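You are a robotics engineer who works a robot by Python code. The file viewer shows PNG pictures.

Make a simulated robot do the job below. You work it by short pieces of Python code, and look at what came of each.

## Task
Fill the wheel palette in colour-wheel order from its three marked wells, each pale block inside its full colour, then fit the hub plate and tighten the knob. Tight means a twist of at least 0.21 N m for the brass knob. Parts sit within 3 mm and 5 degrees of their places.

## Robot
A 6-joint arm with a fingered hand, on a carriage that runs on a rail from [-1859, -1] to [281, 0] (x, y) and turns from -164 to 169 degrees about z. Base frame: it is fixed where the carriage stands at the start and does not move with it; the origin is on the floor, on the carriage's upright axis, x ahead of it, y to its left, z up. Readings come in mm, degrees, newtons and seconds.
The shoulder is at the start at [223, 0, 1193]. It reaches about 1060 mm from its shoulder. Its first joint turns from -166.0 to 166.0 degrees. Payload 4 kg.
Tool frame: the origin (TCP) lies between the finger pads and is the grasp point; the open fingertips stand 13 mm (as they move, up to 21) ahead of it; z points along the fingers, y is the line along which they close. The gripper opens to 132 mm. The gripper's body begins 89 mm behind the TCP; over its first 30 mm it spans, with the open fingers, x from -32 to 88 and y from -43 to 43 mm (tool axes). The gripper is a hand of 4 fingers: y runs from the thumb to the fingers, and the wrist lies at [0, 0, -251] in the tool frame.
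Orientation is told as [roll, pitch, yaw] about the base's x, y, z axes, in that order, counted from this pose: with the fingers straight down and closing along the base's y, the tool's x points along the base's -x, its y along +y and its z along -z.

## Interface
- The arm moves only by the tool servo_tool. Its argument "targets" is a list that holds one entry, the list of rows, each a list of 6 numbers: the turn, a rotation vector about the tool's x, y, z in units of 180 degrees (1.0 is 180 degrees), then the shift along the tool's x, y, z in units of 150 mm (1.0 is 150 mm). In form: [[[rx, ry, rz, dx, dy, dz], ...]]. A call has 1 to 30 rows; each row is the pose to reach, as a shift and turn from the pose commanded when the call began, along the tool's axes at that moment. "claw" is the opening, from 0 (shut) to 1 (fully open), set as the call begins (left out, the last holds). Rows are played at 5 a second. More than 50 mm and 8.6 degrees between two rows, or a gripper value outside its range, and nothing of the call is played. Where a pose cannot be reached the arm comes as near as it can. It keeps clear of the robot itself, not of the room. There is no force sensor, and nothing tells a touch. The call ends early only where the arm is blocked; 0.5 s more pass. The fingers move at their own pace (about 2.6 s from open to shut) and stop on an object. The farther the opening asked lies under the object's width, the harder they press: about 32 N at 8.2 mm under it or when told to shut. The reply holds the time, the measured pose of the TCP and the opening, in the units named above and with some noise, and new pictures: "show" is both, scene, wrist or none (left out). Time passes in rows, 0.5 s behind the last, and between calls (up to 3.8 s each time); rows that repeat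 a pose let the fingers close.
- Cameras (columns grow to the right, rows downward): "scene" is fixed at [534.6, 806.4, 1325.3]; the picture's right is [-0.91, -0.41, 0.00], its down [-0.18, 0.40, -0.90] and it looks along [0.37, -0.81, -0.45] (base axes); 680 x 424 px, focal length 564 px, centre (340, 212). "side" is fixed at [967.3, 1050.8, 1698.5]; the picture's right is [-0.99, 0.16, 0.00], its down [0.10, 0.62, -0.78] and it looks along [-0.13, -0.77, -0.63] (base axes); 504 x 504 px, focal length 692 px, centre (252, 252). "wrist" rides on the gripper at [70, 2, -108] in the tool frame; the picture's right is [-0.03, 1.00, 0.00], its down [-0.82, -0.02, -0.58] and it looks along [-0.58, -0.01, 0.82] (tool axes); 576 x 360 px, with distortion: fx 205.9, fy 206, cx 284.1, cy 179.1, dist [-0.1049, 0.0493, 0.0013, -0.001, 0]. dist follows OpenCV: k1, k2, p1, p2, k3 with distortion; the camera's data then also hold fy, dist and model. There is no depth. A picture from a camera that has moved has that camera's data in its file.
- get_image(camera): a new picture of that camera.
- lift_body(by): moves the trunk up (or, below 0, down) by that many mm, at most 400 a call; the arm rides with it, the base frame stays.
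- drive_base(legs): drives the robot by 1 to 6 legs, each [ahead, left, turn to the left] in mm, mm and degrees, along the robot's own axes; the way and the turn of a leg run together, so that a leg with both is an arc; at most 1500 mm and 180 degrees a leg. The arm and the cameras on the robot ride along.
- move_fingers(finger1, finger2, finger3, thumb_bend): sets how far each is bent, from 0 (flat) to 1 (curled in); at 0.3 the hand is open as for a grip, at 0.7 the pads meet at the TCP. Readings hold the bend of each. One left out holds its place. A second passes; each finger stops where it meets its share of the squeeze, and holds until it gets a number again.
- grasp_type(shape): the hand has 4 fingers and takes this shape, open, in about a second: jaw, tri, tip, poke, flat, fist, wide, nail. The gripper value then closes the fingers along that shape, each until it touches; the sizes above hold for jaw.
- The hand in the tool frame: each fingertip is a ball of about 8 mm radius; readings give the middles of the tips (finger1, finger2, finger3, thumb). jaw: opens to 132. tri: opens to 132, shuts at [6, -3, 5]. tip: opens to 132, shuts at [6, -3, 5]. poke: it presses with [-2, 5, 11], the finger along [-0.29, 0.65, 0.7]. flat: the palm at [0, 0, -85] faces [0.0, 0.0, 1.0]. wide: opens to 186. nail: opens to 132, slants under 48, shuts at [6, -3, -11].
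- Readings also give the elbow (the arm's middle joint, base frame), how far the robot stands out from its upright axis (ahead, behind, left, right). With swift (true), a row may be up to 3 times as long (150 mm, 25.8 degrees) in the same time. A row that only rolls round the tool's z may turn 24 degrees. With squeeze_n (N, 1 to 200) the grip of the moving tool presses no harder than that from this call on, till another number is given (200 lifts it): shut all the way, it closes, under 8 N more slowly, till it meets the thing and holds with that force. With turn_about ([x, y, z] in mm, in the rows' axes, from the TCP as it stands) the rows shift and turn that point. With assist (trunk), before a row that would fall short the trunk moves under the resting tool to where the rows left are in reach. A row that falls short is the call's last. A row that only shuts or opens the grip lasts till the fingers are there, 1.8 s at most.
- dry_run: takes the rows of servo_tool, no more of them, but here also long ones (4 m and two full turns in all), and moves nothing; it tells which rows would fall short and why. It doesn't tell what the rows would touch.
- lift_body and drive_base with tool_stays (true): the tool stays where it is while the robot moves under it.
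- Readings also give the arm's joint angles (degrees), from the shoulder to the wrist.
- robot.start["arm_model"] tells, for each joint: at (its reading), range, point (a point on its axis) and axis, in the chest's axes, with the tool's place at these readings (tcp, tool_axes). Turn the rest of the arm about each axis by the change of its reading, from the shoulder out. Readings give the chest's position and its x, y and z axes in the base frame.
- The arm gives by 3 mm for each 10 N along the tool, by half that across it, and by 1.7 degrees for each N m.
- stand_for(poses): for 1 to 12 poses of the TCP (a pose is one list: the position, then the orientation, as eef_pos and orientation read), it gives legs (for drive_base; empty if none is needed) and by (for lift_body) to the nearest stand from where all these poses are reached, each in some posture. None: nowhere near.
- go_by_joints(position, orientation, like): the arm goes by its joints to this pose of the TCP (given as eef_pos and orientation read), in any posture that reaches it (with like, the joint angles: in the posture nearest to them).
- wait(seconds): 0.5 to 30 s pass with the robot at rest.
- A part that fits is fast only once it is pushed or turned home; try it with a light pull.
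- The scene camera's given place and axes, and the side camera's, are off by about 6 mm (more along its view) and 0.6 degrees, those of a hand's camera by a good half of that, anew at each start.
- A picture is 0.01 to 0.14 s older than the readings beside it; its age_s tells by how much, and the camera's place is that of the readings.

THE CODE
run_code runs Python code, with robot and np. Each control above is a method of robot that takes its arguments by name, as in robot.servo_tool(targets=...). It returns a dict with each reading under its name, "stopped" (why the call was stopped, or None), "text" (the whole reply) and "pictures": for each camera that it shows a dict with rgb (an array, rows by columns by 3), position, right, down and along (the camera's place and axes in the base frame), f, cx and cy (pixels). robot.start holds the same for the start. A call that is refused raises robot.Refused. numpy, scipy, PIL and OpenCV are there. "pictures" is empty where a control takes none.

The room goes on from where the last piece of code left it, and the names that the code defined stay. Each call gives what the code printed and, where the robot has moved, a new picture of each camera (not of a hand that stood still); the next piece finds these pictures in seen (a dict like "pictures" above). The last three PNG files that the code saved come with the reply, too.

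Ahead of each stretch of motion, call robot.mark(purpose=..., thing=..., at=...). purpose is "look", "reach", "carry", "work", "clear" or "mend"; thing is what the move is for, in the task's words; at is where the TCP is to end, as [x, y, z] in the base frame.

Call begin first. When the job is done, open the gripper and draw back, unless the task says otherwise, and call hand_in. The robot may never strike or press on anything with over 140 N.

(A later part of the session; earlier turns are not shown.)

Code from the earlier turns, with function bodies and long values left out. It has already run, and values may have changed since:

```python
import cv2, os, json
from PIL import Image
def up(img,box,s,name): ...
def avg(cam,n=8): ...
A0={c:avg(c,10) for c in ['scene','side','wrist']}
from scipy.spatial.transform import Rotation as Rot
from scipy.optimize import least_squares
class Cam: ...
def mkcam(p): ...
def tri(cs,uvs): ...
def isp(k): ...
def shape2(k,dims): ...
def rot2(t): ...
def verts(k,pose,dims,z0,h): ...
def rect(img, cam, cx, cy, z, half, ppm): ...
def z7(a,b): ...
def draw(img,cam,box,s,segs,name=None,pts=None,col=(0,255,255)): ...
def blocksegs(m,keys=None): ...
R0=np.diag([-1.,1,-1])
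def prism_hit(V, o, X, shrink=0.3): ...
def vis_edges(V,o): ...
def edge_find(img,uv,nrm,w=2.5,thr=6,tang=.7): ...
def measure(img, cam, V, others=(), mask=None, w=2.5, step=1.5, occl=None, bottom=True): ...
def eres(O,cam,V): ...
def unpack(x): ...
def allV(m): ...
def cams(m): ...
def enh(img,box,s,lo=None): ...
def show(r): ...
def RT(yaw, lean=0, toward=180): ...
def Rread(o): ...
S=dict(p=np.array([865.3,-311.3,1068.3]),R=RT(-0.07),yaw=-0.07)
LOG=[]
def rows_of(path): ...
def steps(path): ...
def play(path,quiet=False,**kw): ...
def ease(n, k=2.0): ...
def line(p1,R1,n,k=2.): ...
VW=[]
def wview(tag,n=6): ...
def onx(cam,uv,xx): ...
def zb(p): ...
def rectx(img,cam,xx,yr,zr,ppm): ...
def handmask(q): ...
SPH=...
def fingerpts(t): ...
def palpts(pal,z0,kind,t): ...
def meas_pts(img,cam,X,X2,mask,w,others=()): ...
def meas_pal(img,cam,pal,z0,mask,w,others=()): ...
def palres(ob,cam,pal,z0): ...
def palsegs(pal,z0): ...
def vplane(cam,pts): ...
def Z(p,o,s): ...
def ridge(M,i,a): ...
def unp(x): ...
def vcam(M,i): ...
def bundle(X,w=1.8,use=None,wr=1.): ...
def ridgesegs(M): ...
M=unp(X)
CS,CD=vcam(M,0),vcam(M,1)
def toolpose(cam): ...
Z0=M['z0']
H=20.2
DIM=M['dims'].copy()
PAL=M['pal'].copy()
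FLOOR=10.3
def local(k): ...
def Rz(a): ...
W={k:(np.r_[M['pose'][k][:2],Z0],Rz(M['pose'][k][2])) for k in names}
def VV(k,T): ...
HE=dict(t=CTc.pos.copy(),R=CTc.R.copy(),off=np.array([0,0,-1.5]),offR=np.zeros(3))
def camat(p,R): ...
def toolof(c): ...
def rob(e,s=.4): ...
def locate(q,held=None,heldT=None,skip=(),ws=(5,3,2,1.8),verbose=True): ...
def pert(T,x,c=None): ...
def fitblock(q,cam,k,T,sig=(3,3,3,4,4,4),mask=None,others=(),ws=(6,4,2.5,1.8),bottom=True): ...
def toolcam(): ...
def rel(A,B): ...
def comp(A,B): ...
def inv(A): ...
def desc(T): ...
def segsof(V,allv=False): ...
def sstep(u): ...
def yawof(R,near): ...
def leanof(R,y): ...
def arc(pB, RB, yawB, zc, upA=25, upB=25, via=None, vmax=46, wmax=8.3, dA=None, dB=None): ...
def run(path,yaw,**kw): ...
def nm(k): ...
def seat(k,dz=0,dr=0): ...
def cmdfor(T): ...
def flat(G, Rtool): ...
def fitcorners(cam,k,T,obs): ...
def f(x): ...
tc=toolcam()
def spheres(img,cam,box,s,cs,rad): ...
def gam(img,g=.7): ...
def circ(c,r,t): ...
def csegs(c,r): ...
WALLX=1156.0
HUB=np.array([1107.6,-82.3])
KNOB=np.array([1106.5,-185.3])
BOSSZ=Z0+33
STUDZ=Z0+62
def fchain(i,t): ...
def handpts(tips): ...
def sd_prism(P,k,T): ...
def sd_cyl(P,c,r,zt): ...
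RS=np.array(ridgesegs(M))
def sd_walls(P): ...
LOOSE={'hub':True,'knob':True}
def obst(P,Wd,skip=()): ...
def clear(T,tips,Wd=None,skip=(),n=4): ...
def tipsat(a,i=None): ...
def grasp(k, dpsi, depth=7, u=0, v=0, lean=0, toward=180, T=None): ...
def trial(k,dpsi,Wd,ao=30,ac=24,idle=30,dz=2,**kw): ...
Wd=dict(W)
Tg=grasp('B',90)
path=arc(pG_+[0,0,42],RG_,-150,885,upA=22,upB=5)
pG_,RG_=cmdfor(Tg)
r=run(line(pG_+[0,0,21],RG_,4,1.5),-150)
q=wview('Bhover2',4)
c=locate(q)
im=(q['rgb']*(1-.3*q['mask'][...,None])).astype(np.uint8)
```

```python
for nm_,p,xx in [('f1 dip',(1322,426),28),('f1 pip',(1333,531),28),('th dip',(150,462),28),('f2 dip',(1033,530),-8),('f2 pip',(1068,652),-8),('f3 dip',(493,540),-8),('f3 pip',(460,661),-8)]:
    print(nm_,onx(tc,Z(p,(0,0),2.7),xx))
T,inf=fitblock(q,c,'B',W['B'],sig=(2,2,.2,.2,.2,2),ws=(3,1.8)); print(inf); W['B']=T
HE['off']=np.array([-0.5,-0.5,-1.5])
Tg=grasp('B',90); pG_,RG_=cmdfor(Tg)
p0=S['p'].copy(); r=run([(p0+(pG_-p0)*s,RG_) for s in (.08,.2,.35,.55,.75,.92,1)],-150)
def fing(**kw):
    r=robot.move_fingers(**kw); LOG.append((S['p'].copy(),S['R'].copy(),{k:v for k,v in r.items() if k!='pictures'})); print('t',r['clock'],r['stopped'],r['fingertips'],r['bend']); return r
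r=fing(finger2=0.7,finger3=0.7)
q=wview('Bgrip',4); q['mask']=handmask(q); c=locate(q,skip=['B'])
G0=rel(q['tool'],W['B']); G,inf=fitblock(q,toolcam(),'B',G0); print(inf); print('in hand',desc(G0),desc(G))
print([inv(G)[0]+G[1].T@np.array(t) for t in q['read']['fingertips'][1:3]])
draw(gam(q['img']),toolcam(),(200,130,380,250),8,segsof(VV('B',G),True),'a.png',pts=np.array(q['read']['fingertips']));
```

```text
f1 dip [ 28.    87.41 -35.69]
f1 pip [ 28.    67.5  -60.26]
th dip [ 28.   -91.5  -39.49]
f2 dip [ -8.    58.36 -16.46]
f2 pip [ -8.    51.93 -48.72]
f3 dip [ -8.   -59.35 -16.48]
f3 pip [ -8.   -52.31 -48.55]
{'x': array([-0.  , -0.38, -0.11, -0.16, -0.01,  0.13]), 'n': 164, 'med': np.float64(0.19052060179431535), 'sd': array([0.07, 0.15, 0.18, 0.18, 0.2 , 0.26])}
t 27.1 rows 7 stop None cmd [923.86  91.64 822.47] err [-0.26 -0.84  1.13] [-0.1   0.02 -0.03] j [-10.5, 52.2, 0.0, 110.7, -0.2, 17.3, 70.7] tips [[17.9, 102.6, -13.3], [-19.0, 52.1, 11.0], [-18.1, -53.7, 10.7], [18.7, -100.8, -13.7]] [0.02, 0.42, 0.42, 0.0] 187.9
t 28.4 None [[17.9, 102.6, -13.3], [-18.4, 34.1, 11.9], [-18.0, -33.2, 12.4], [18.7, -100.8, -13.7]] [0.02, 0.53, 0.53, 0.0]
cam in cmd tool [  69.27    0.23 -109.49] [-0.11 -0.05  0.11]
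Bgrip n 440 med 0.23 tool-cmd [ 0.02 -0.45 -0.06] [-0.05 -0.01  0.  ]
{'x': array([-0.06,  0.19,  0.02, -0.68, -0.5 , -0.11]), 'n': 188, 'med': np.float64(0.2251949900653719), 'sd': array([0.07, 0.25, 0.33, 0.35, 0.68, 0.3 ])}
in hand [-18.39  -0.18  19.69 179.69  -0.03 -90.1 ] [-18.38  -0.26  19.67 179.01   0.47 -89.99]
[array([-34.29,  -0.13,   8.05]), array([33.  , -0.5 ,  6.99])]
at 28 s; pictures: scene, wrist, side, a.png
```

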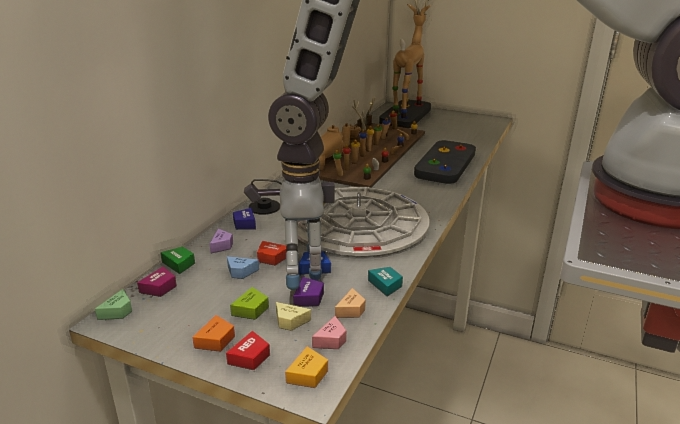

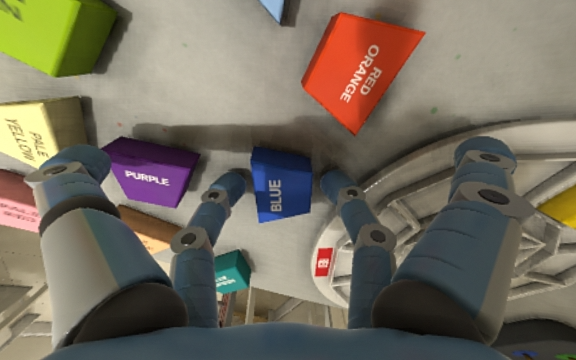

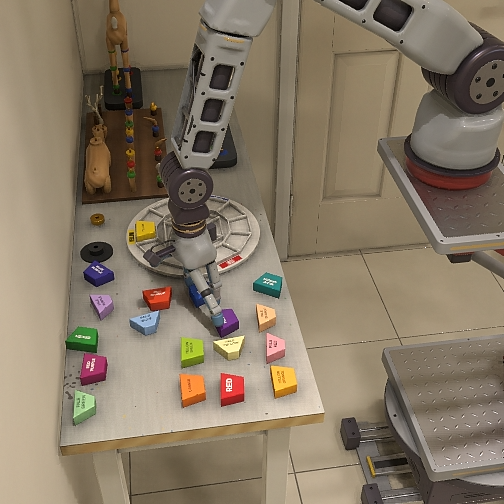

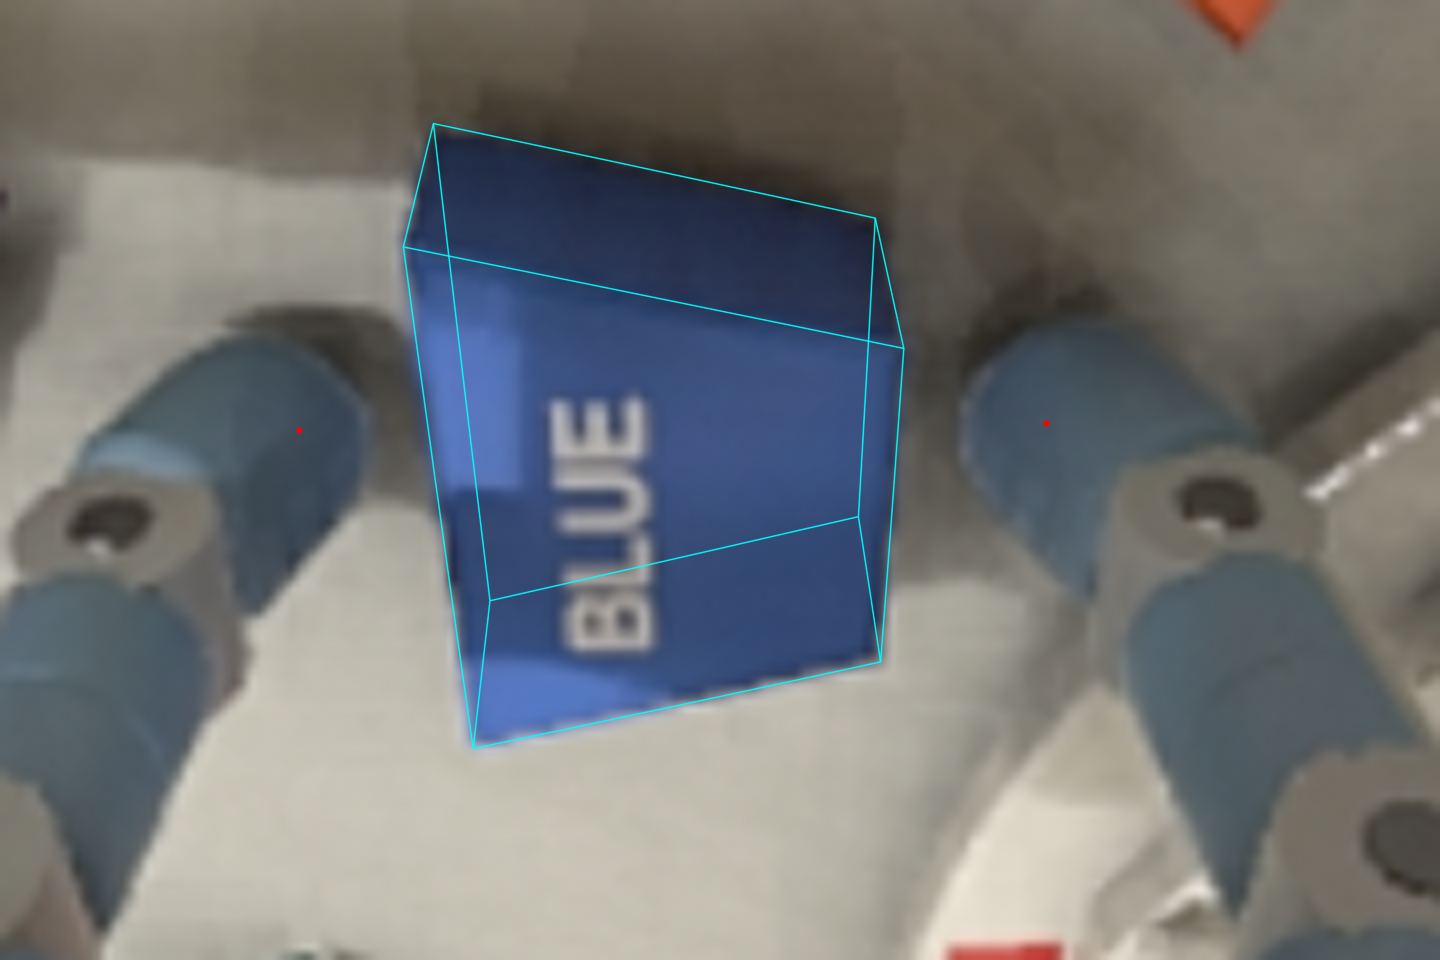

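```python
for nm_,p,xx in [('f2 dip',(1218,503),-8),('f2 pip',(1420,850),-8),('f3 dip',(108,522),-8)]:
    print(nm_,onx(tc,Z(p,(200,130),8),xx))
p1=S['p']+[0,0,6.0]
r=run([(p1,S['R']),(p1,S['R'])],-150)
q=wview('Bgrip2',3); q['mask']=handmask(q); c=locate(q,skip=['B'])
G0=rel(q['tool'],W['B']); G,inf=fitblock(q,toolcam(),'B',G0); print(inf); print('in hand',desc(G0),desc(G))
print([inv(G)[0]+G[1].T@np.array(t) for t in q['read']['fingertips'][1:3]])
```

```text
f2 dip [ -8.    41.21 -12.65]
f2 pip [ -8.    44.59 -45.34]
f3 dip [ -8.   -41.67 -12.46]
t 29.1 rows 2 stop None cmd [923.86  91.64 828.47] err [-0.16 -1.44  0.53] [-0.05 -0.06 -0.03] j [-10.5, 51.5, 0.0, 110.9, -0.1, 17.7, 70.7] tips [[17.9, 102.6, -13.3], [-17.7, 25.2, 11.9], [-18.5, -25.1, 12.7], [18.7, -100.8, -13.7]] [0.02, 0.57, 0.57, 0.0] 187.9
cam in cmd tool [  68.1     2.67 -107.59] [-0.15  0.03  0.05]
Bgrip2 n 597 med 0.24 tool-cmd [ 0.18 -0.42 -0.77] [ 0.12 -0.15 -0.05]
{'x': array([ 0.01,  0.63,  0.51, -1.58,  0.25, -0.22]), 'n': 182, 'med': np.float64(0.20701346372173057), 'sd': array([0.09, 0.3 , 0.41, 0.39, 0.74, 0.33])}
in hand [-18.62  -0.17  24.91 179.9   -0.1  -90.15] [-18.8   -0.11  24.39 178.32  -0.35 -89.93]
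[array([-25.38,  -1.5 ,  12.3 ]), array([24.92, -0.62, 11.83])]
at 29 s; pictures: scene, wrist, side
```

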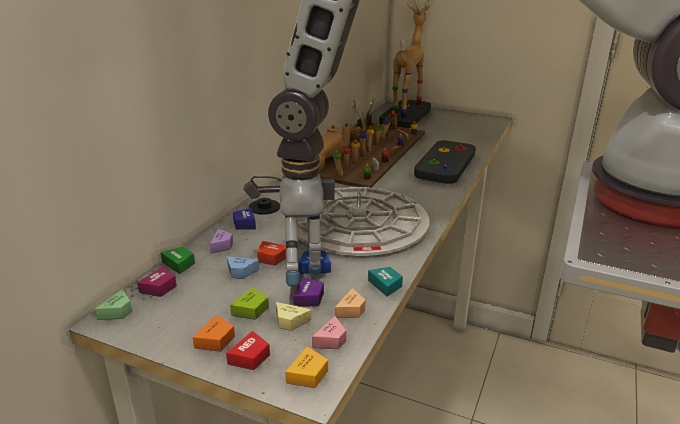

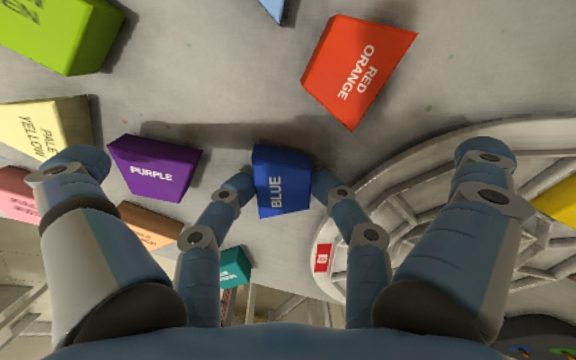

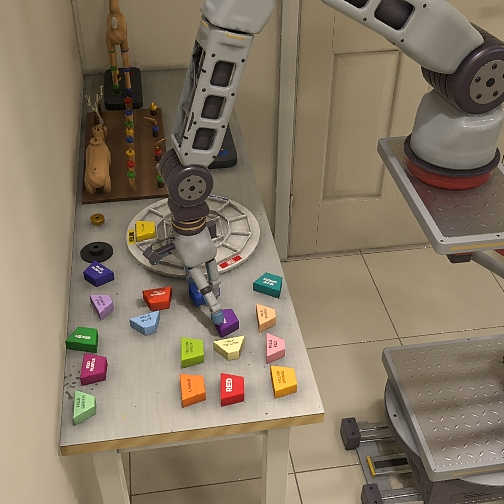

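```python
MODE=['wide']
fchain_jaw=fchain
def fchain(i,t):
    if MODE[0]=='jaw': return fchain_jaw(i,t)
    sg=1 if i<2 else -1; s_=sg*t[1]; xs=[8,25,34,60,102]
    pip=[np.interp(s_,xs,[38,42,44.6,52,67.5]),np.interp(s_,xs,[-44,-44.5,-45.3,-48.6,-60])]
    dip=[np.interp(s_,xs,[24,35.5,41.4,58.5,89]),np.interp(s_,xs,[-11.5,-11.8,-12.5,-16.5,-37])]
    return np.array([[t[0],sg*33,-88],[t[0],sg*pip[0],pip[1]],[t[0],sg*dip[0],dip[1]],t])
def handmask(q):
    mk=np.zeros((360,576),np.uint8); tc=toolcam()
    for i,t in enumerate(np.array(q['read']['fingertips'])):
        pts=fchain(i,t)
        for j,(a,b) in enumerate(zip(pts,pts[1:])):
            for s_ in np.linspace(0,1,6):
                sp=SPH*np.array([13.5,12,12])*(1-.15*s_*(j==2))+a+(b-a)*s_; Y=(sp-tc.pos)@tc.R; ok=(Y[:,2]>8)&(np.abs(Y[:,:2]/Y[:,2:]).max(1)<2.2)
                if ok.sum()>3: cv2.fillConvexPoly(mk,cv2.convexHull(tc.proj(sp[ok]).astype(np.int32)),1)
    mk[318:]=1
    return mk>0
def tipsat(a,b=None): return [[18,102.6,-13.3],[-18,a,12.2],[-18,-(a if b is None else b),12.2],[18.5,-101,-13.7]]
PINCH=np.array([-18.1,0,12.3])
def grasp(k,dpsi,depth=7,u=0,v=0,lean=0,toward=180,T=None):
    T=W[k] if T is None else T; th=desc(T)[5]; R=RT(th+dpsi,lean,toward); c=T[0]+T[1]@np.array([u,v,H-depth])
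    return (c-R@PINCH,R)
def blockpts(k):
    V=local(k); return np.array([V[a]+(V[b]-V[a])*u for i in range(4) for a,b in[(i+4,(i+1)%4+4),(i,(i+1)%4)] for u in np.linspace(0,1,8,endpoint=False)])
def pathclear(path,tips,held=None,G=None,skip=(),first=1,last=0):
    P=[(S['p'],S['R'])]+list(path); out=[]
    for i,(a,b) in enumerate(zip(P,P[1:])):
        if i<first or i>=len(path)-last: continue
        for u in(.33,.66,1):
            T=(a[0]+(b[0]-a[0])*u+HE['off'],Rot.from_rotvec(Rot.from_matrix(b[1]@a[1].T).as_rotvec()*u).as_matrix()@a[1])
            out.append(clear(T,tips,skip=list(skip)+[held],n=1)[0]+(i,))
            if held and G is not None:
                B=comp(T,G); D=obst(blockpts(held)@B[1].T+B[0],W,list(skip)+[held]); out.append(min((round(float(v.min()),1),k,'held',i) for k,v in D.items()))
    return min(out)
Gf=flat(G,q['tool'][1]); HE['off']=np.array([0,-0.3,-0.5])
pB,RB=cmdfor(comp(seat('B',16),inv(Gf)))
path=arc(pB,RB,-30,908,upA=22,upB=8); print(len(path),pathclear(path,tipsat(25),'B',Gf))
robot.mark(purpose='carry',thing=nm('B'),at=[float(v) for v in pB-[0,0,15]])
r=run(path,-30)
q=wview('Bover',4); q['mask']=handmask(q)
G2,inf=fitblock(q,toolcam(),'B',G,ws=(6,4,2.5,1.8)); print(inf,desc(G2))
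c=locate(q,held='B',heldT=G2); print('block',desc(comp(q['tool'],G2)),'seat',desc(seat('B')))
print([inv(G2)[0]+G2[1].T@np.array(t) for t in q['read']['fingertips'][1:3]])
draw(gam(q['img']),c,(130,60,450,280),4.8,segsof(VV('B',comp(q['tool'],G2)),True)+ridgesegs(M)+palsegs(PAL,Z0),'a.png');
```

```text
19 (8.7, 'ribs', 'held', 18)
t 33.4 rows 19 stop None cmd [ 841.68 -183.58  854.09] err [-1.38  0.28  0.81] [-0.28 -0.05 -0.15] j [23.4, 45.3, 0.0, 121.4, -1.3, 13.3, -82.2] tips [[17.9, 102.6, -13.3], [-17.6, 24.3, 12.5], [-18.5, -25.1, 12.7], [18.7, -100.8, -13.7]] [0.02, 0.57, 0.58, 0.0] 187.9
cam in cmd tool [  73.61    0.24 -108.27] [ 0.02 -0.22  0.1 ]
{'x': array([-0.14,  0.17, -0.32,  0.14, -1.27, -0.78]), 'n': 174, 'med': np.float64(0.21690721134534827), 'sd': array([0.09, 0.3 , 0.39, 0.41, 0.77, 0.35])} [-19.    -0.33  24.71 178.46   0.94 -89.18]
Bover n 150 med 0.16 tool-cmd [-0.49  0.19  0.13] [-0.09 -0.06 -0.01]
block [ 857.4  -193.22  829.49   -1.63   -1.17 -120.78] seat [ 858.28 -193.66  813.18    0.      0.   -119.92]
[array([-24.4 ,  -2.09,  12.57]), array([24.97, -0.46, 11.6 ])]
at 33 s; pictures: scene, wrist, side, a.png
```

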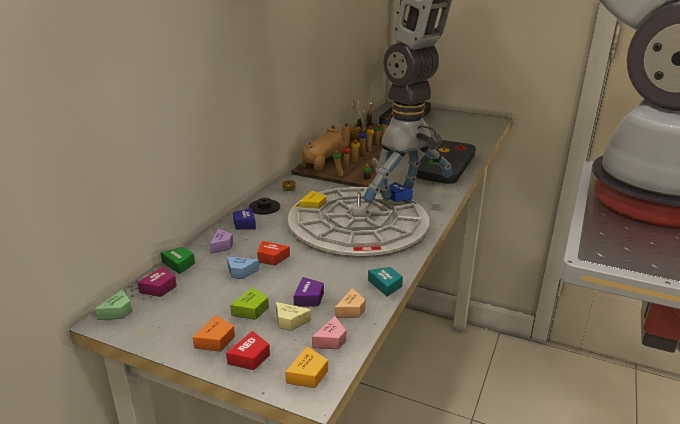

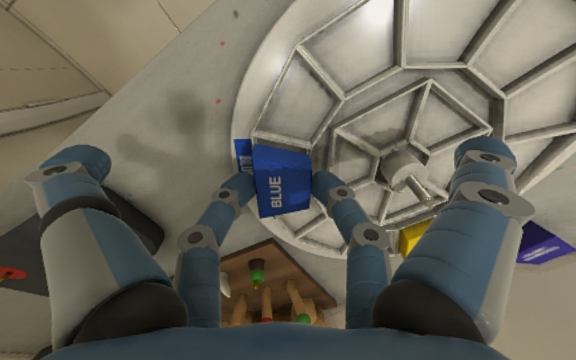

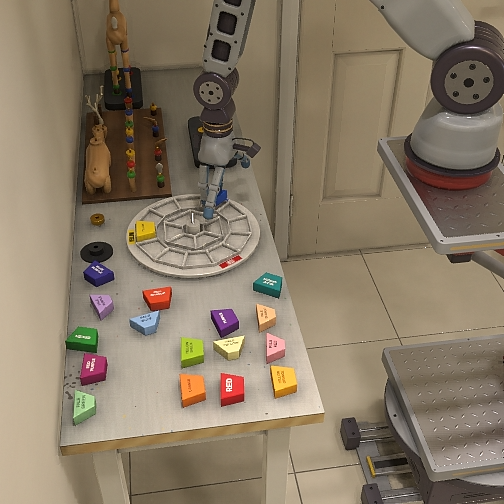

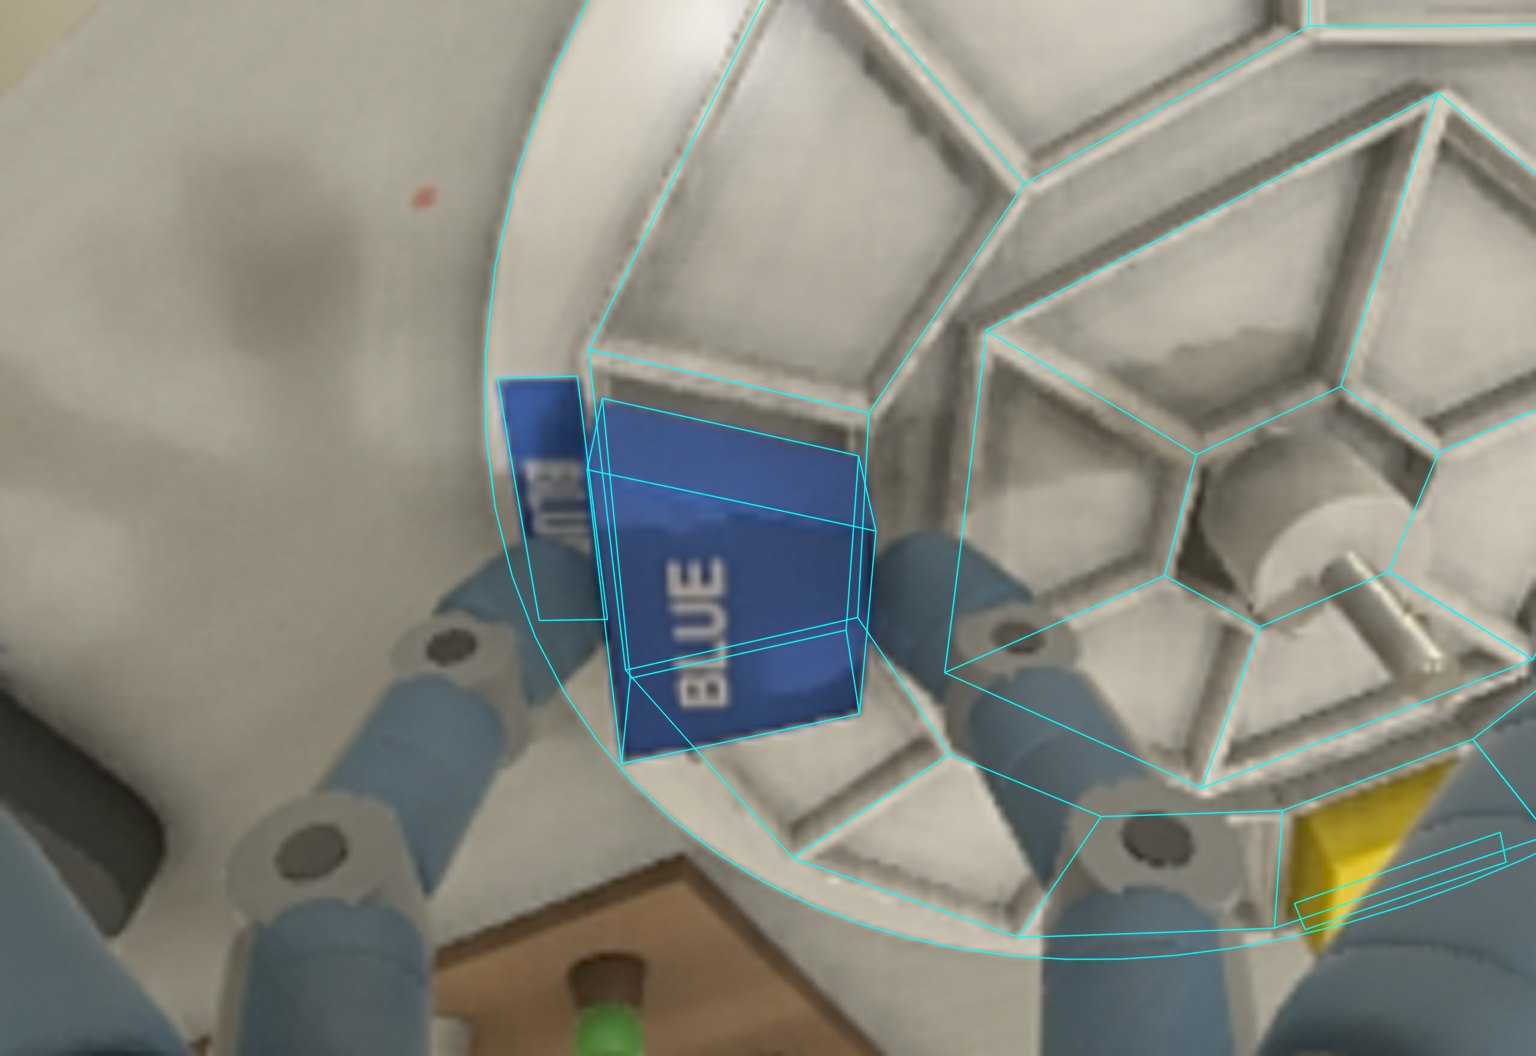

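```python
def halfflat(G,Rtool,f=.6):
    # shrink the measured tilt of the held block toward level
    F=flat(G,Rtool); c=np.array([0,0,H*.8]); R=Rot.from_rotvec(Rot.from_matrix(F[1]@G[1].T).as_rotvec()*f).as_matrix()@G[1]
    return (G[0]+G[1]@c-R@c,R)
def setoff(q,g=.7):
    HE['off']=HE['off']*(1-g)+g*(q['tool'][0]-q['cmd'][0])
def check(k,tag,G=None):
    q=wview(tag,3); q['mask']=handmask(q); c=locate(q,held=k,heldT=G)
    T,inf=fitblock(q,c,k,seat(k),sig=(3,3,1.5,1.5,1.5,4),bottom=False,ws=(4,3,1.8)); print(k,'off seat',inf['x'],'n',inf['n'],'med',round(inf['med'],2))
    W[k]=flat(T,np.eye(3)); W[k][0][2]=Z0+FLOOR
    draw(gam(q['img']),c,(160,90,420,260),5,segsof(VV(k,T))+ridgesegs(M),'a.png'); return inf['x']
setoff(q)
Gf=flat(G2,q['tool'][1]); Tp=comp(seat('B',3),inv(Gf)); pB,RB=cmdfor(Tp); print(clear(Tp,tipsat(25),skip=['B']))
p1=S['p']+(pB-S['p'])*[1,1,.3]
r=run([(p1,RB),(p1+(pB-p1)*.7,RB),(pB,RB)],-30)
robot.mark(purpose='clear',thing=nm('B'),at=[float(v) for v in S['p']])
r=fing(finger2=0.54,finger3=0.54)
check('B','Bfree',G2)
# arm model for joint prediction
AM=robot.start['arm_model']; JI=[0,1,3,4,5,6]
def fk(j):
    R=np.eye(3); t=np.zeros(3)
    for i in JI:
        Ri=Rot.from_rotvec(np.array(AM['axis'][i])/np.linalg.norm(AM['axis'][i])*np.radians(j[i]-AM['at'][i])).as_matrix(); p=np.array(AM['point'][i])
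        t=t+R@(p-Ri@p); R=R@Ri
    return t+R@np.array(AM['tcp']),R@R0
def ik(p,R,j0,chest=None):
    chest=np.array(LOG[-1][2]['chest position']) if chest is None else chest
    def f(x):
        j=np.array(j0,float); j[JI]=x; a,b=fk(j); return np.r_[a+chest-p,Rot.from_matrix(b@R.T).as_rotvec()*300,(x-np.array(j0)[JI])*1e-3]
    j=np.array(j0,float); j[JI]=least_squares(f,j[JI]).x; return j
def jpath(path,j0=None,chest=None):
    j=np.array(LOG[-1][2]['joint angles']) if j0 is None else j0; J=[]
    for p,R in path: j=ik(p,R,j,chest); J.append(j)
    return np.array(J)
print(ik(S['p'],S['R'],LOG[-1][2]['joint angles']),[l[2]['chest position'] for l in LOG[-6:]])
```

```text
[(0.8, 'ribs', 'f2d'), (7.7, 'pal', 'f2d'), (18.0, 'table', 'f2d'), (22.9, 'boss', 'f1d')]
t 34.3 rows 3 stop None cmd [ 841.7  -184.18  840.99] err [-0.1  -0.62 -0.19] [-0.1  -0.19 -0.21] j [23.6, 47.3, 0.0, 120.6, -1.4, 12.1, -83.0] tips [[17.9, 102.6, -13.3], [-18.2, 26.2, 11.8], [-18.5, -25.1, 12.7], [18.7, -100.8, -13.7]] [0.02, 0.57, 0.58, 0.0] 187.9
t 35.6 None [[17.9, 102.6, -13.3], [-18.3, 31.7, 7.8], [-18.3, -31.2, 7.5], [18.7, -100.8, -13.7]] [0.02, 0.55, 0.55, 0.0]
cam in cmd tool [  69.97    1.32 -109.35] [-0.05 -0.32  0.09]
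Bfree n 139 med 0.14 tool-cmd [ 0.18 -0.63  0.04] [-0.13 -0.21 -0.15]
B off seat [ 0.39  0.79  0.88 -0.15 -0.87 -1.42] n 129 med 0.2
[ 23.56  47.33   0.   120.29  -1.31  12.64 -83.1 ] [[422.8, -0.2, 1193.1], [422.8, -0.2, 1193.1], [422.8, -0.2, 1193.1], [422.8, -0.2, 1193.1], [422.9, -0.2, 1193.1], [422.8, -0.2, 1193.1]]
at 36 s; pictures: scene, wrist, side, a.png
```

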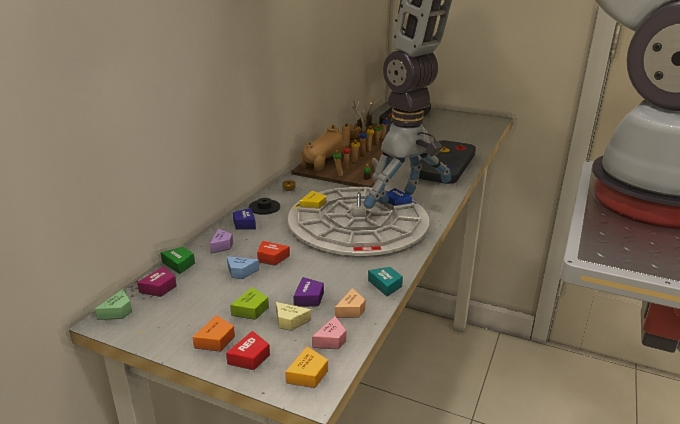

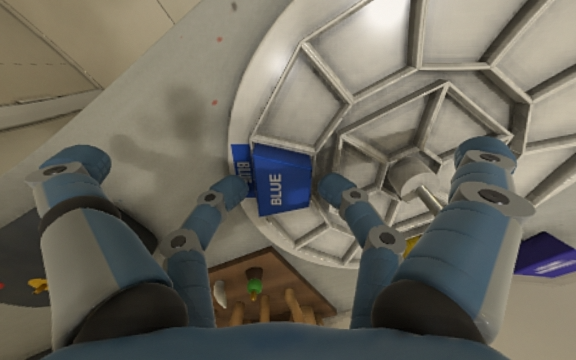

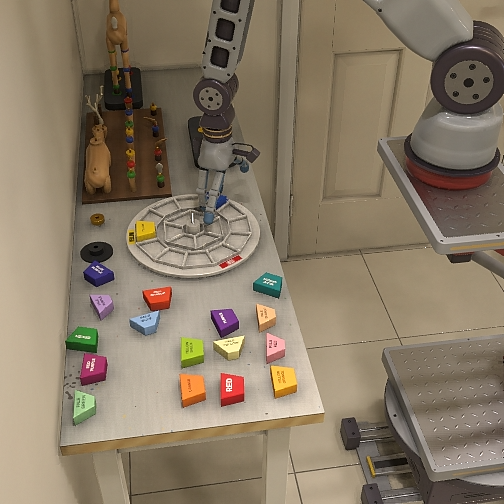

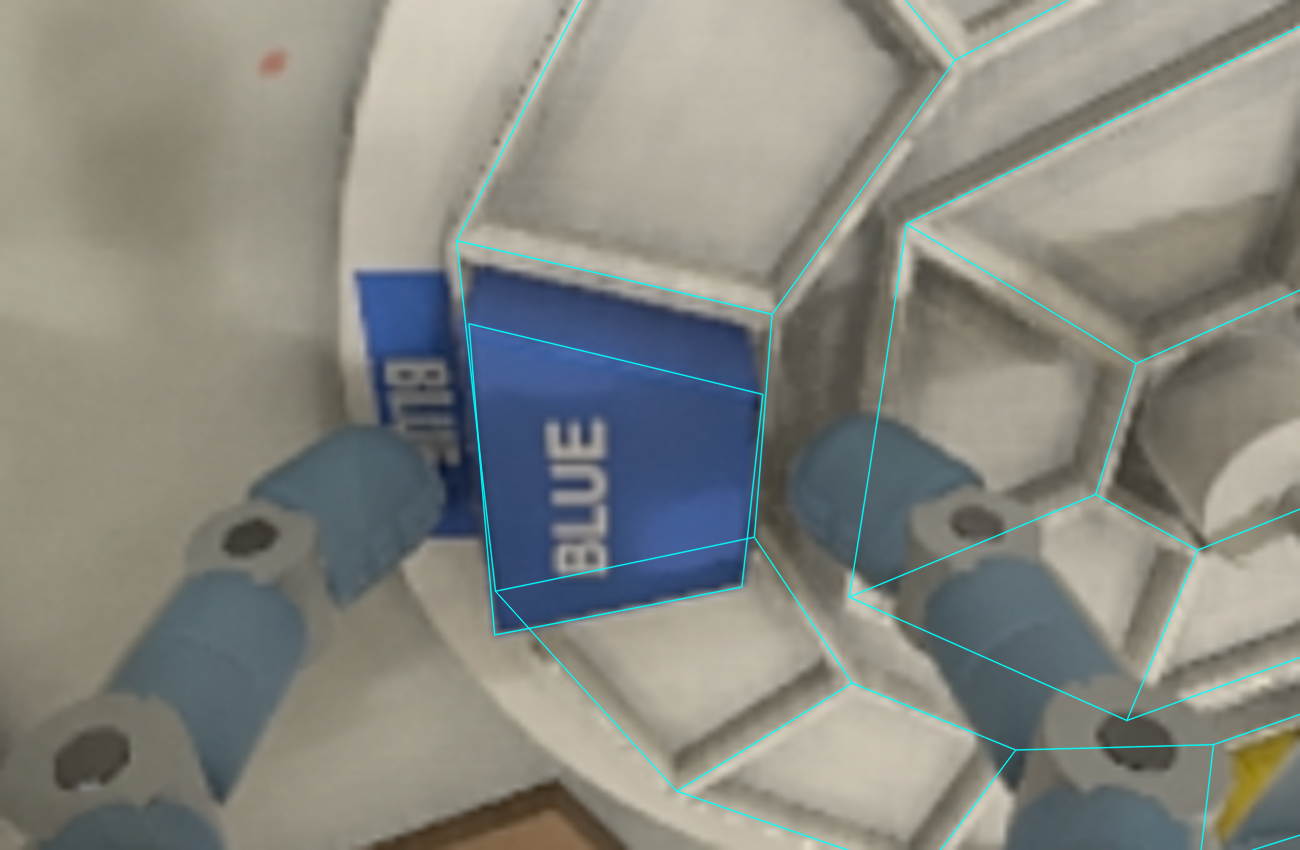

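```python
fchain_wide=[f for f in [fchain]][0]
def fchain(i,t):
    sg=1 if i<2 else -1
    if sg*t[1]>80:
        return np.array([[t[0],sg*33,-88],[t[0],sg*67.5,-60],[t[0],sg*89,-37],t])
    return fchain_jaw(i,t)
def tipsat(a,b=None): return [[18,102.6,-13.3],[-18,a,5.7],[-18,-(a if b is None else b),5.7],[18.5,-101,-13.7]]
PINCH=np.array([-18.1,0,5.5])
def jof(T,yaw,chest):
    az=np.degrees(np.arctan2(T[0][1],T[0][0]-chest[0])); j0=np.array([-az,40,0,105,0,35,-yaw+az-90]); return ik(T[0],T[1],j0,chest)
def trial(k,dpsi,Wd,ao=30,ar=None,dz=2,chest=np.array([422.8,-.2,1020]),**kw):
    Tg=grasp(k,dpsi,T=Wd[k],**kw); G=rel(Tg,Wd[k]); Tp=comp(seat(k,dz),inv(G)); y=yawof(Tg[1],-85); y2=yawof(Tp[1],-95)
    print(k,dpsi,kw,'yaw',round(y),round(y2),jof(Tg,y,chest)[JI].round(),jof(Tp,y2,chest)[JI].round(),'\n  pick',clear(Tg,tipsat(ao),Wd,[k]),'\n  put ',clear(Tp,tipsat(ar or ao),Wd,[k]))
    Wd[k]=seat(k)
Wd=dict(W)
trial('G',-90,Wd,v=1,lean=3); W2=dict(Wd); trial('BP',90,W2,lean=8);  W2=dict(Wd); trial('BP',180,W2,ao=33,u=1.5); W2=dict(Wd); trial('BP',0,W2,ao=33,u=1.5); Wd=W2
trial('RP',0,Wd,ao=33,u=1.5); trial('pG',0,Wd,ao=31,u=2,lean=2); trial('pP',0,Wd,ao=31,u=2)
c=VW[-2]['loc']; print(VW[-2]['tag'],c.plane(Z((683,857),(130,60),4.8),Z0+12),c.plane(Z((607,985),(130,60),4.8),Z0+12))
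for a,b in [((367,167),(161,176)),((339,153),(131,172)),((308,159),(97,182)),((354,146),(131,156))]: print(tri([CS,CD],[np.array(a,float),np.array(b,float)]))
Image.fromarray(np.hstack([draw(gam(A0['scene']['img']),CS,(285,110,405,195),7,[]),draw(gam(A0['side']['img']),CD,(75,125,195,210),7,[])])).save('c.png')
```

```text
G -90 {'v': 1, 'lean': 3} yaw -19 -150 [-15.  52.  72.  -1.  53. -56.] [17. 38. 98. -4. 45. 45.] 
  pick [(4.8, 'table', 'f3d'), (5.0, 'wall', 'box'), (5.5, 'RP', 'f2d'), (10.6, 'pP', 'f3d')] 
  put  [(2.7, 'ribs', 'f3d'), (6.8, 'pal', 'f3d'), (9.1, 'kit', 'f1d'), (17.1, 'table', 'f3d')]
BP 90 {'lean': 8} yaw -49 -60 [ -1.  45.  87.  -0.  40. -40.] [ 21.  20. 135.   4.  17. -55.] 
  pick [(-7.2, 'ribs', 'thd'), (-6.2, 'wall', 'f1d'), (0.2, 'pal', 'thd'), (2.1, 'table', 'f3d')] 
  put  [(0.7, 'ribs', 'f3d'), (4.1, 'pal', 'f3d'), (14.4, 'table', 'f3d'), (18.8, 'B', 'f2d')]
BP 180 {'u': 1.5} yaw 41 30 [   1.   49.   79.   -0.   52. -132.] [  24.   23.  128.   -0.   29. -144.] 
  pick [(5.3, 'table', 'f2d'), (5.8, 'wall', 'thd'), (13.5, 'RO', 'f1d'), (18.6, 'hub', 'f3d')] 
  put  [(-9.9, 'B', 'f3d'), (1.7, 'ribs', 'f2d'), (7.3, 'pal', 'f2d'), (17.6, 'table', 'f2d')]
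BP 0 {'u': 1.5} yaw -139 -150 [-1. 52. 72.  0. 56. 50.] [ 20.  25. 125.   0.  31.  40.] 
  pick [(-49.8, 'wall', 'f1d'), (5.3, 'table', 'f2d'), (9.3, 'pP', 'thd'), (18.8, 'hub', 'f2d')] 
  put  [(-9.9, 'B', 'f2d'), (1.7, 'ribs', 'f2d'), (7.3, 'pal', 'f2d'), (17.6, 'table', 'f2d')]
RP 0 {'u': 1.5} yaw -6 -210 [-20.  54.  67.  -0.  59. -64.] [ 10.  23. 128.   0.  29. 110.] 
  pick [(5.3, 'table', 'f2d'), (10.3, 'pG', 'f2d'), (12.1, 'pB', 'thd'), (14.8, 'wall', 'box')] 
  put  [(1.7, 'ribs', 'f3d'), (6.7, 'BP', 'f1d'), (7.3, 'pal', 'f2d'), (17.6, 'table', 'f2d')]
pG 0 {'u': 2, 'lean': 2} yaw 0 -60 [-26.  60.  56.  -1.  63. -64.] [ 14.  31. 113.  -3.  35. -42.] 
  pick [(5.3, 'table', 'f2d'), (6.3, 'wall', 'box'), (73.6, 'pB', 'thd'), (92.7, 'pP', 'thd')] 
  put  [(1.4, 'ribs', 'f2d'), (5.2, 'BP', 'thd'), (7.3, 'pal', 'f2d'), (15.6, 'Y', 'f2d')]
pP 0 {'u': 2} yaw 20 -180 [  -7.   48.   81.   -0.   51. -103.] [ 13.  28. 119.   0.  33.  77.] 
  pick [(5.3, 'table', 'f2d'), (5.8, 'pB', 'f1d'), (27.6, 'wall', 'box'), (35.0, 'hub', 'thd')] 
  put  [(1.4, 'ribs', 'f2d'), (7.3, 'pal', 'f2d'), (14.4, 'BP', 'f2d'), (14.4, 'RP', 'f3d')]
Bover [ 931.14 -252.34  814.88] [ 964.53 -298.07  814.88]
(array([ 961.34, -289.11,  840.66]), [np.float64(0.03340469690997121), np.float64(0.033249351690576454)])
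(array([1025.85, -276.  ,  867.09]), [np.float64(0.5610303152421099), np.float64(0.5717117389699192)])
(array([1104.54, -279.54,  841.41]), [np.float64(1.2037032518224744), np.float64(1.2629065056972821)])
(array([1025.22, -361.75,  855.84]), [np.float64(0.2706647479426691), np.float64(0.278363163293894)])
at 36 s; pictures: c.png
```

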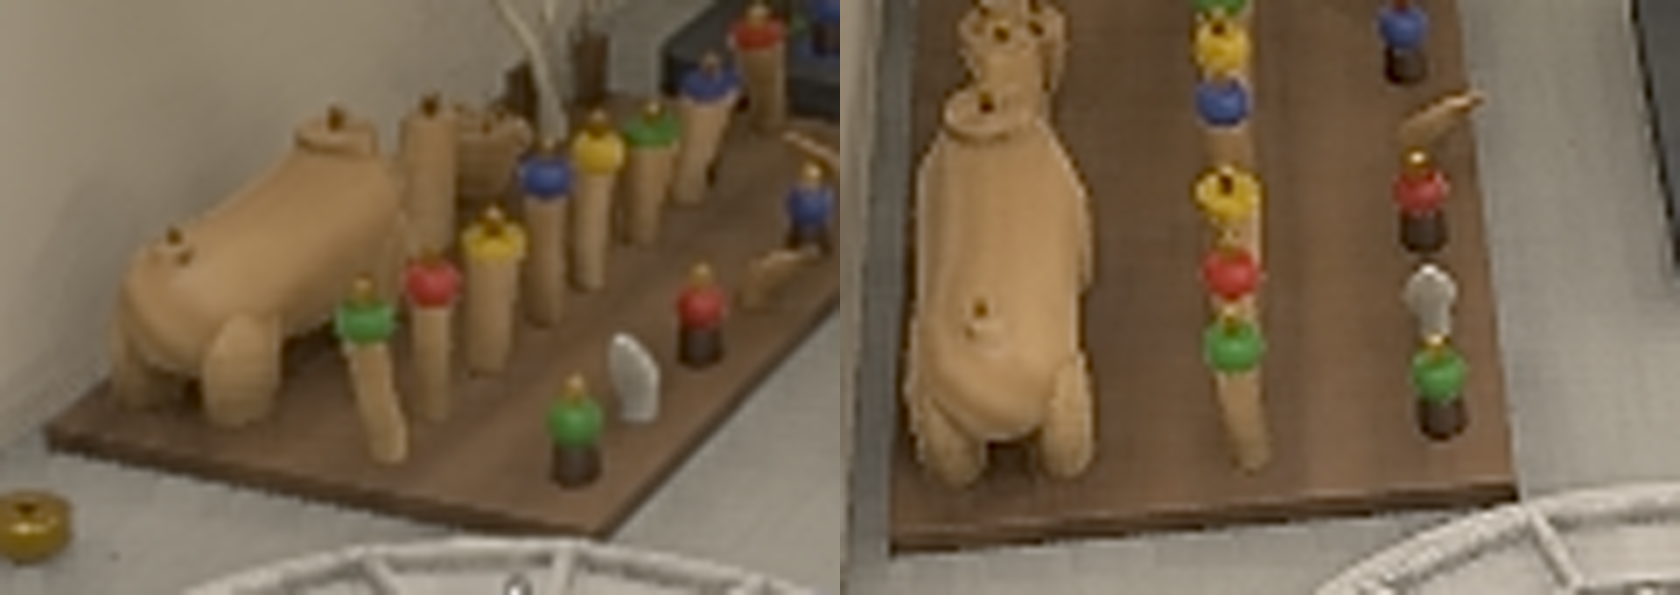

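```python
def obst(P,Wd,skip=()):
    D={'wall':WALLX-P[:,0],'table':P[:,2]-Z0,'pal':sd_cyl(P,PAL,139.3,Z0+FLOOR),'ribs':sd_walls(P),'boss':sd_cyl(P,PAL,14,BOSSZ),'stud':sd_cyl(P,PAL,4,STUDZ)}
    if LOOSE['hub']: D['hub']=np.minimum(sd_cyl(P,HUB,34,Z0+3),sd_cyl(P,HUB,14.5,Z0+14.5))
    if LOOSE['knob']: D['knob']=sd_cyl(P,KNOB,15,Z0+14)
    bx=lambda x0,y1,z1: np.linalg.norm(np.maximum(np.c_[x0-P[:,0],P[:,1]-y1,P[:,2]-z1],0),axis=1)
    D['kit']=np.min([bx(930,-250,Z0+13),bx(948,-276,Z0+62),bx(1012,-265,Z0+95)],0)
    for k in Wd: D[k]=sd_prism(P,k,Wd[k])
    return {k:v for k,v in D.items() if k not in skip}
F1=[None]
def tipsat(a,b=None): return [[18,102.6,-13.3] if F1[0] is None else [18,F1[0],5.5],[-18,a,5.7],[-18,-(a if b is None else b),5.7],[18.5,-101,-13.7]]
F1[0]=16; Wd=dict(W); trial('G',-90,Wd,ao=31,v=1,lean=3,dz=3); trial('BP',90,Wd,ao=31,lean=3,dz=3)
Tg=grasp('G',-90,v=1,lean=3); pG_,RG_=cmdfor(Tg)
path=arc(pG_+[-20,0,45],RG_,-19,900,upA=25,upB=3)
print(len(path),pathclear(path,tipsat(31),skip=[]),jpath(path)[[0,5,-1]]); F1[0]=None; print(pathclear(path[:8],tipsat(31))); F1[0]=70; print(pathclear(path,tipsat(31))); F1[0]=16
robot.mark(purpose='reach',thing=nm('G'),at=[float(v) for v in pG_])
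r=fing(finger1=0.65)
r=run(path,-19)
r=robot.lift_body(by=-170,tool_stays=True); show(r); LOG.append((S['p'].copy(),S['R'].copy(),{k:v for k,v in r.items() if k!='pictures'}))
q=wview('Ghover',4); q['mask']=handmask(q); c=locate(q)
im=(q['rgb']*(1-.3*q['mask'][...,None])).astype(np.uint8)
draw(im,c,(0,0,576,360),2.7,[s for k in W for s in segsof(VV(k,W[k]))]+palsegs(PAL,Z0),'a.png');
```

```text
G -90 {'v': 1, 'lean': 3} yaw -19 -150 [-15.  52.  72.  -1.  53. -56.] [17. 38. 98. -4. 45. 45.] 
  pick [(4.0, 'table', 'f1d'), (5.0, 'wall', 'box'), (5.3, 'RP', 'f2d'), (9.9, 'pP', 'f3d')] 
  put  [(-0.3, 'ribs', 'f1d'), (7.0, 'pal', 'f1d'), (17.3, 'table', 'f1d'), (18.2, 'boss', 'thd')]
BP 90 {'lean': 3} yaw -49 -60 [ -1.  47.  82.  -0.  48. -40.] [ 20.  22. 131.   1.  25. -51.] 
  pick [(1.6, 'ribs', 'thd'), (4.1, 'table', 'f3d'), (5.7, 'wall', 'f2p'), (9.1, 'pal', 'thd')] 
  put  [(2.0, 'ribs', 'f2d'), (7.1, 'pal', 'f3d'), (17.4, 'table', 'f3d'), (19.1, 'B', 'f2d')]
15 (15.3, 'B', 'f3d', 1) [[ 23.56  45.88   0.   120.68  -1.21  13.7  -83.2 ]
 [  5.86  42.61   0.   113.25  -0.07  23.36 -70.19]
 [-15.28  60.66   0.    76.63  -1.19  39.98 -54.72]]
(15.3, 'B', 'f3d', 1)
(15.3, 'B', 'f3d', 1)
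t 37.0 None [[17.5, 82.8, -0.2], [-18.0, 33.3, 5.4], [-18.3, -35.0, 5.2], [18.7, -100.8, -13.7]] [0.21, 0.54, 0.54, 0.0]
t 40.5 rows 15 stop None cmd [1085.17  177.36  865.73] err [-1.37  0.34  0.27] [ 0.16 -0.06 -0.25] j [-15.4, 60.5, 0.0, 77.2, -1.0, 39.5, -54.5] tips [[18.0, 21.5, 8.3], [-18.0, 33.3, 5.4], [-18.3, -35.0, 5.2], [18.7, -100.8, -13.7]] [0.61, 0.54, 0.54, 0.0] 108.7
{'stopped': None, 'clock': 43.7, 'eef_pos': [1083.5, 177.5, 866.4], 'orientation': [1.1, -2.7, -19.4], 'width': 103.8, 'shape': 'fingers', 'bend': [0.65, 0.54, 0.54, 0.0], 'fingertips': [[18.2, 16.0, 5.0], [-18.0, 33.3, 5.4], [-18.3, -35.0, 5.2], [18.7, -100.8, -13.7]], 'joint angles': [-17.5, 37.0, 0.0, 94.9, -1.0, 45.2, -52.5], 'elbow': [779.2, 85.0, 1337.3], 'trunk travel left (down, up)': [-338.0, 290.0], 'robot x, y, heading': [202.3, -1.5, -0.0], 'stands out': [930.0, 2289.0, 248.0, 238.0], 'chest position': [504.3, 0.0, 1023.5]}
cam in cmd tool [  72.77    0.53 -108.11] [-0.17 -0.05  0.31]
Ghover n 671 med 0.2 tool-cmd [-0.58  0.57  0.23] [ 0.24 -0.21 -0.25]
at 44 s; pictures: scene, wrist, side, a.png
```

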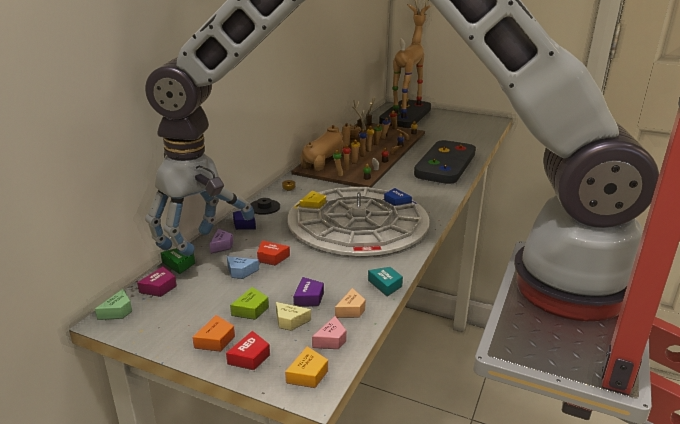

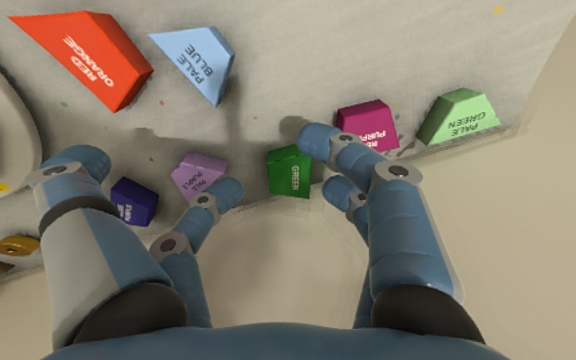

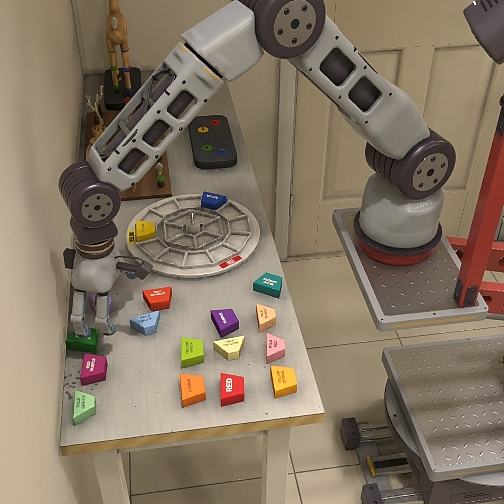

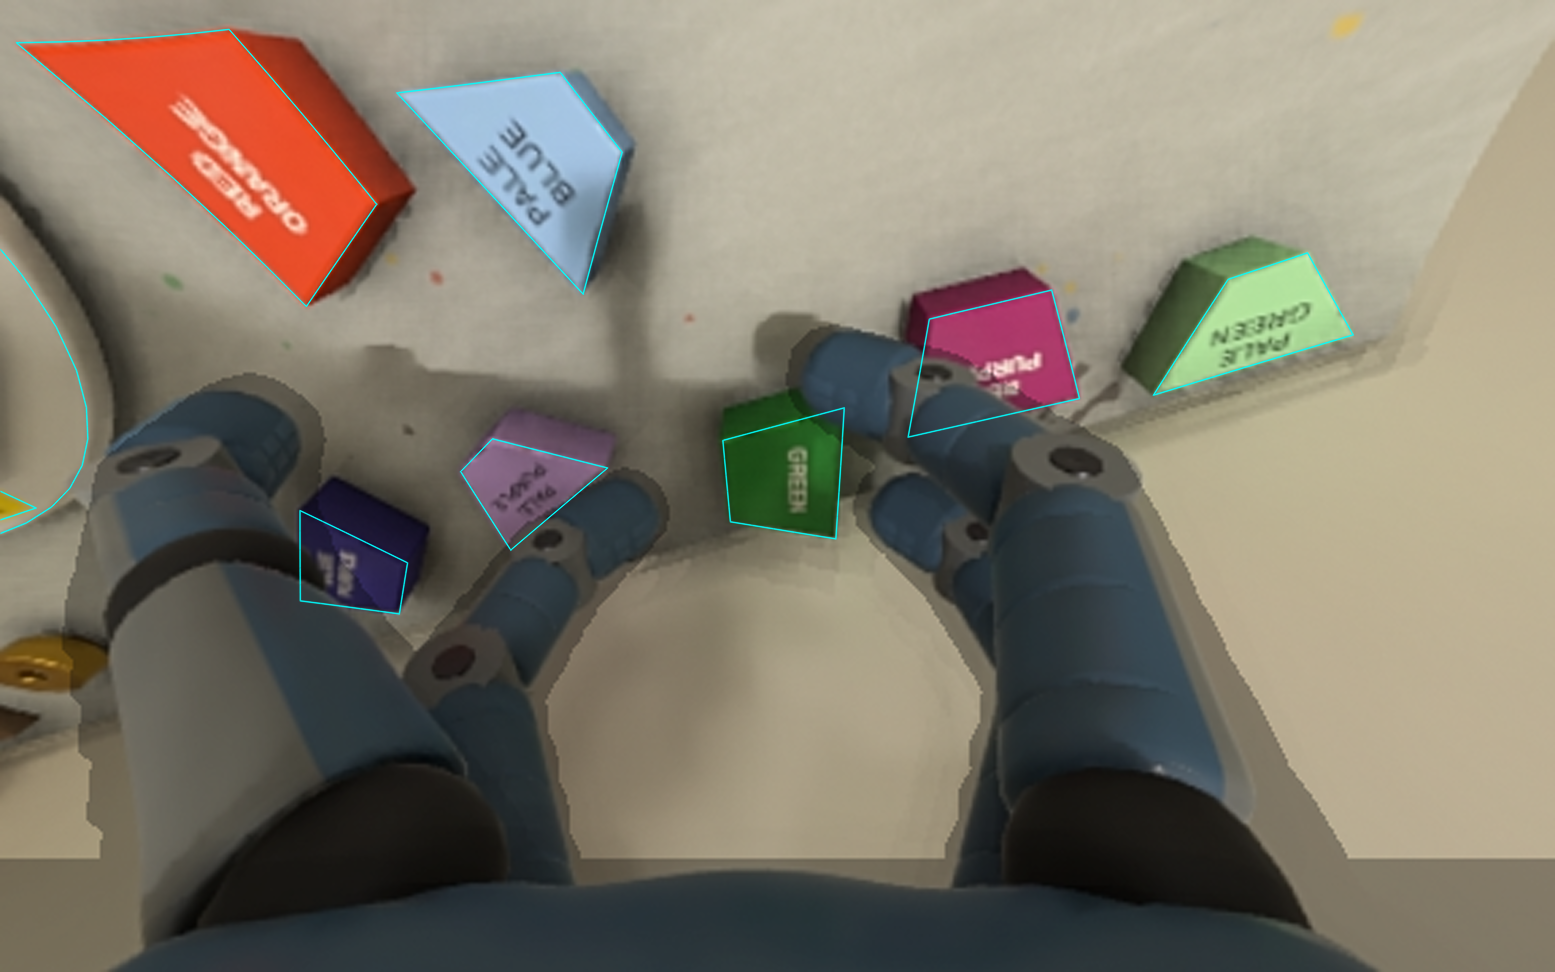

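```python
A3={c_:avg(c_,2) for c_ in ['scene','side']}
P_,Rr,L=handpts(q['read']['fingertips']); Pw=P_@q['tool'][1].T+q['tool'][0]
def sph2(img,cam,box,s,Pw,Rr):
    c=draw(img,cam,box,s,[])
    for p,rad in zip(Pw,Rr):
        d=p-cam.pos; d/=np.linalg.norm(d); a=np.cross(d,[0,0,1.]); a/=np.linalg.norm(a); b=np.cross(d,a); t=np.linspace(0,2*np.pi,40)[:,None]
        uv=(cam.proj(p+rad*(a*np.cos(t)+b*np.sin(t)))+.5-box[:2])*s-.5; cv2.polylines(c,[(uv*16).astype(np.int32)],False,(255,255,0),1,cv2.LINE_AA,4)
    return c
sel=np.isin(L,['box','cam','wrist','palm'])
Image.fromarray(np.hstack([sph2(gam(A3['side']['img']),CD,(40,155,165,355),6,Pw[sel],Rr[sel]),sph2(gam(A3['scene']['img']),CS,(130,60,255,260),6,Pw[sel],Rr[sel])])).save('a.png')
for k in ['G','RP','pG','pP','BP']:
    T,inf=fitblock(q,c,k,W[k],sig=(1,1,.1,.1,.1,1),ws=(2.5,1.8),mask=q['mask']); print(k,inf['x'],inf['sd'])
print(clear(q['tool'],q['read']['fingertips']))
```

```text
G [-0.71  0.26  0.   -0.02 -0.    0.58] [0.12 0.16 0.1  0.1  0.1  0.43]
RP [-0.26  0.13 -0.   -0.   -0.02 -0.04] [0.11 0.11 0.1  0.1  0.1  0.33]
pG [ 0.08  0.09 -0.01 -0.01  0.   -0.31] [0.1  0.12 0.1  0.1  0.1  0.25]
pP [-0.66 -0.14 -0.01 -0.01 -0.01  0.24] [0.19 0.18 0.1  0.1  0.1  0.5 ]
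BP [ 0.57 -0.19  0.   -0.01  0.01  0.03] [0.22 0.32 0.1  0.1  0.1  0.61]
[(25.5, 'wall', 'box'), (32.2, 'G', 'f2d'), (33.4, 'RP', 'f2d'), (35.0, 'pP', 'f3d')]
at 44 s; pictures: a.png
```

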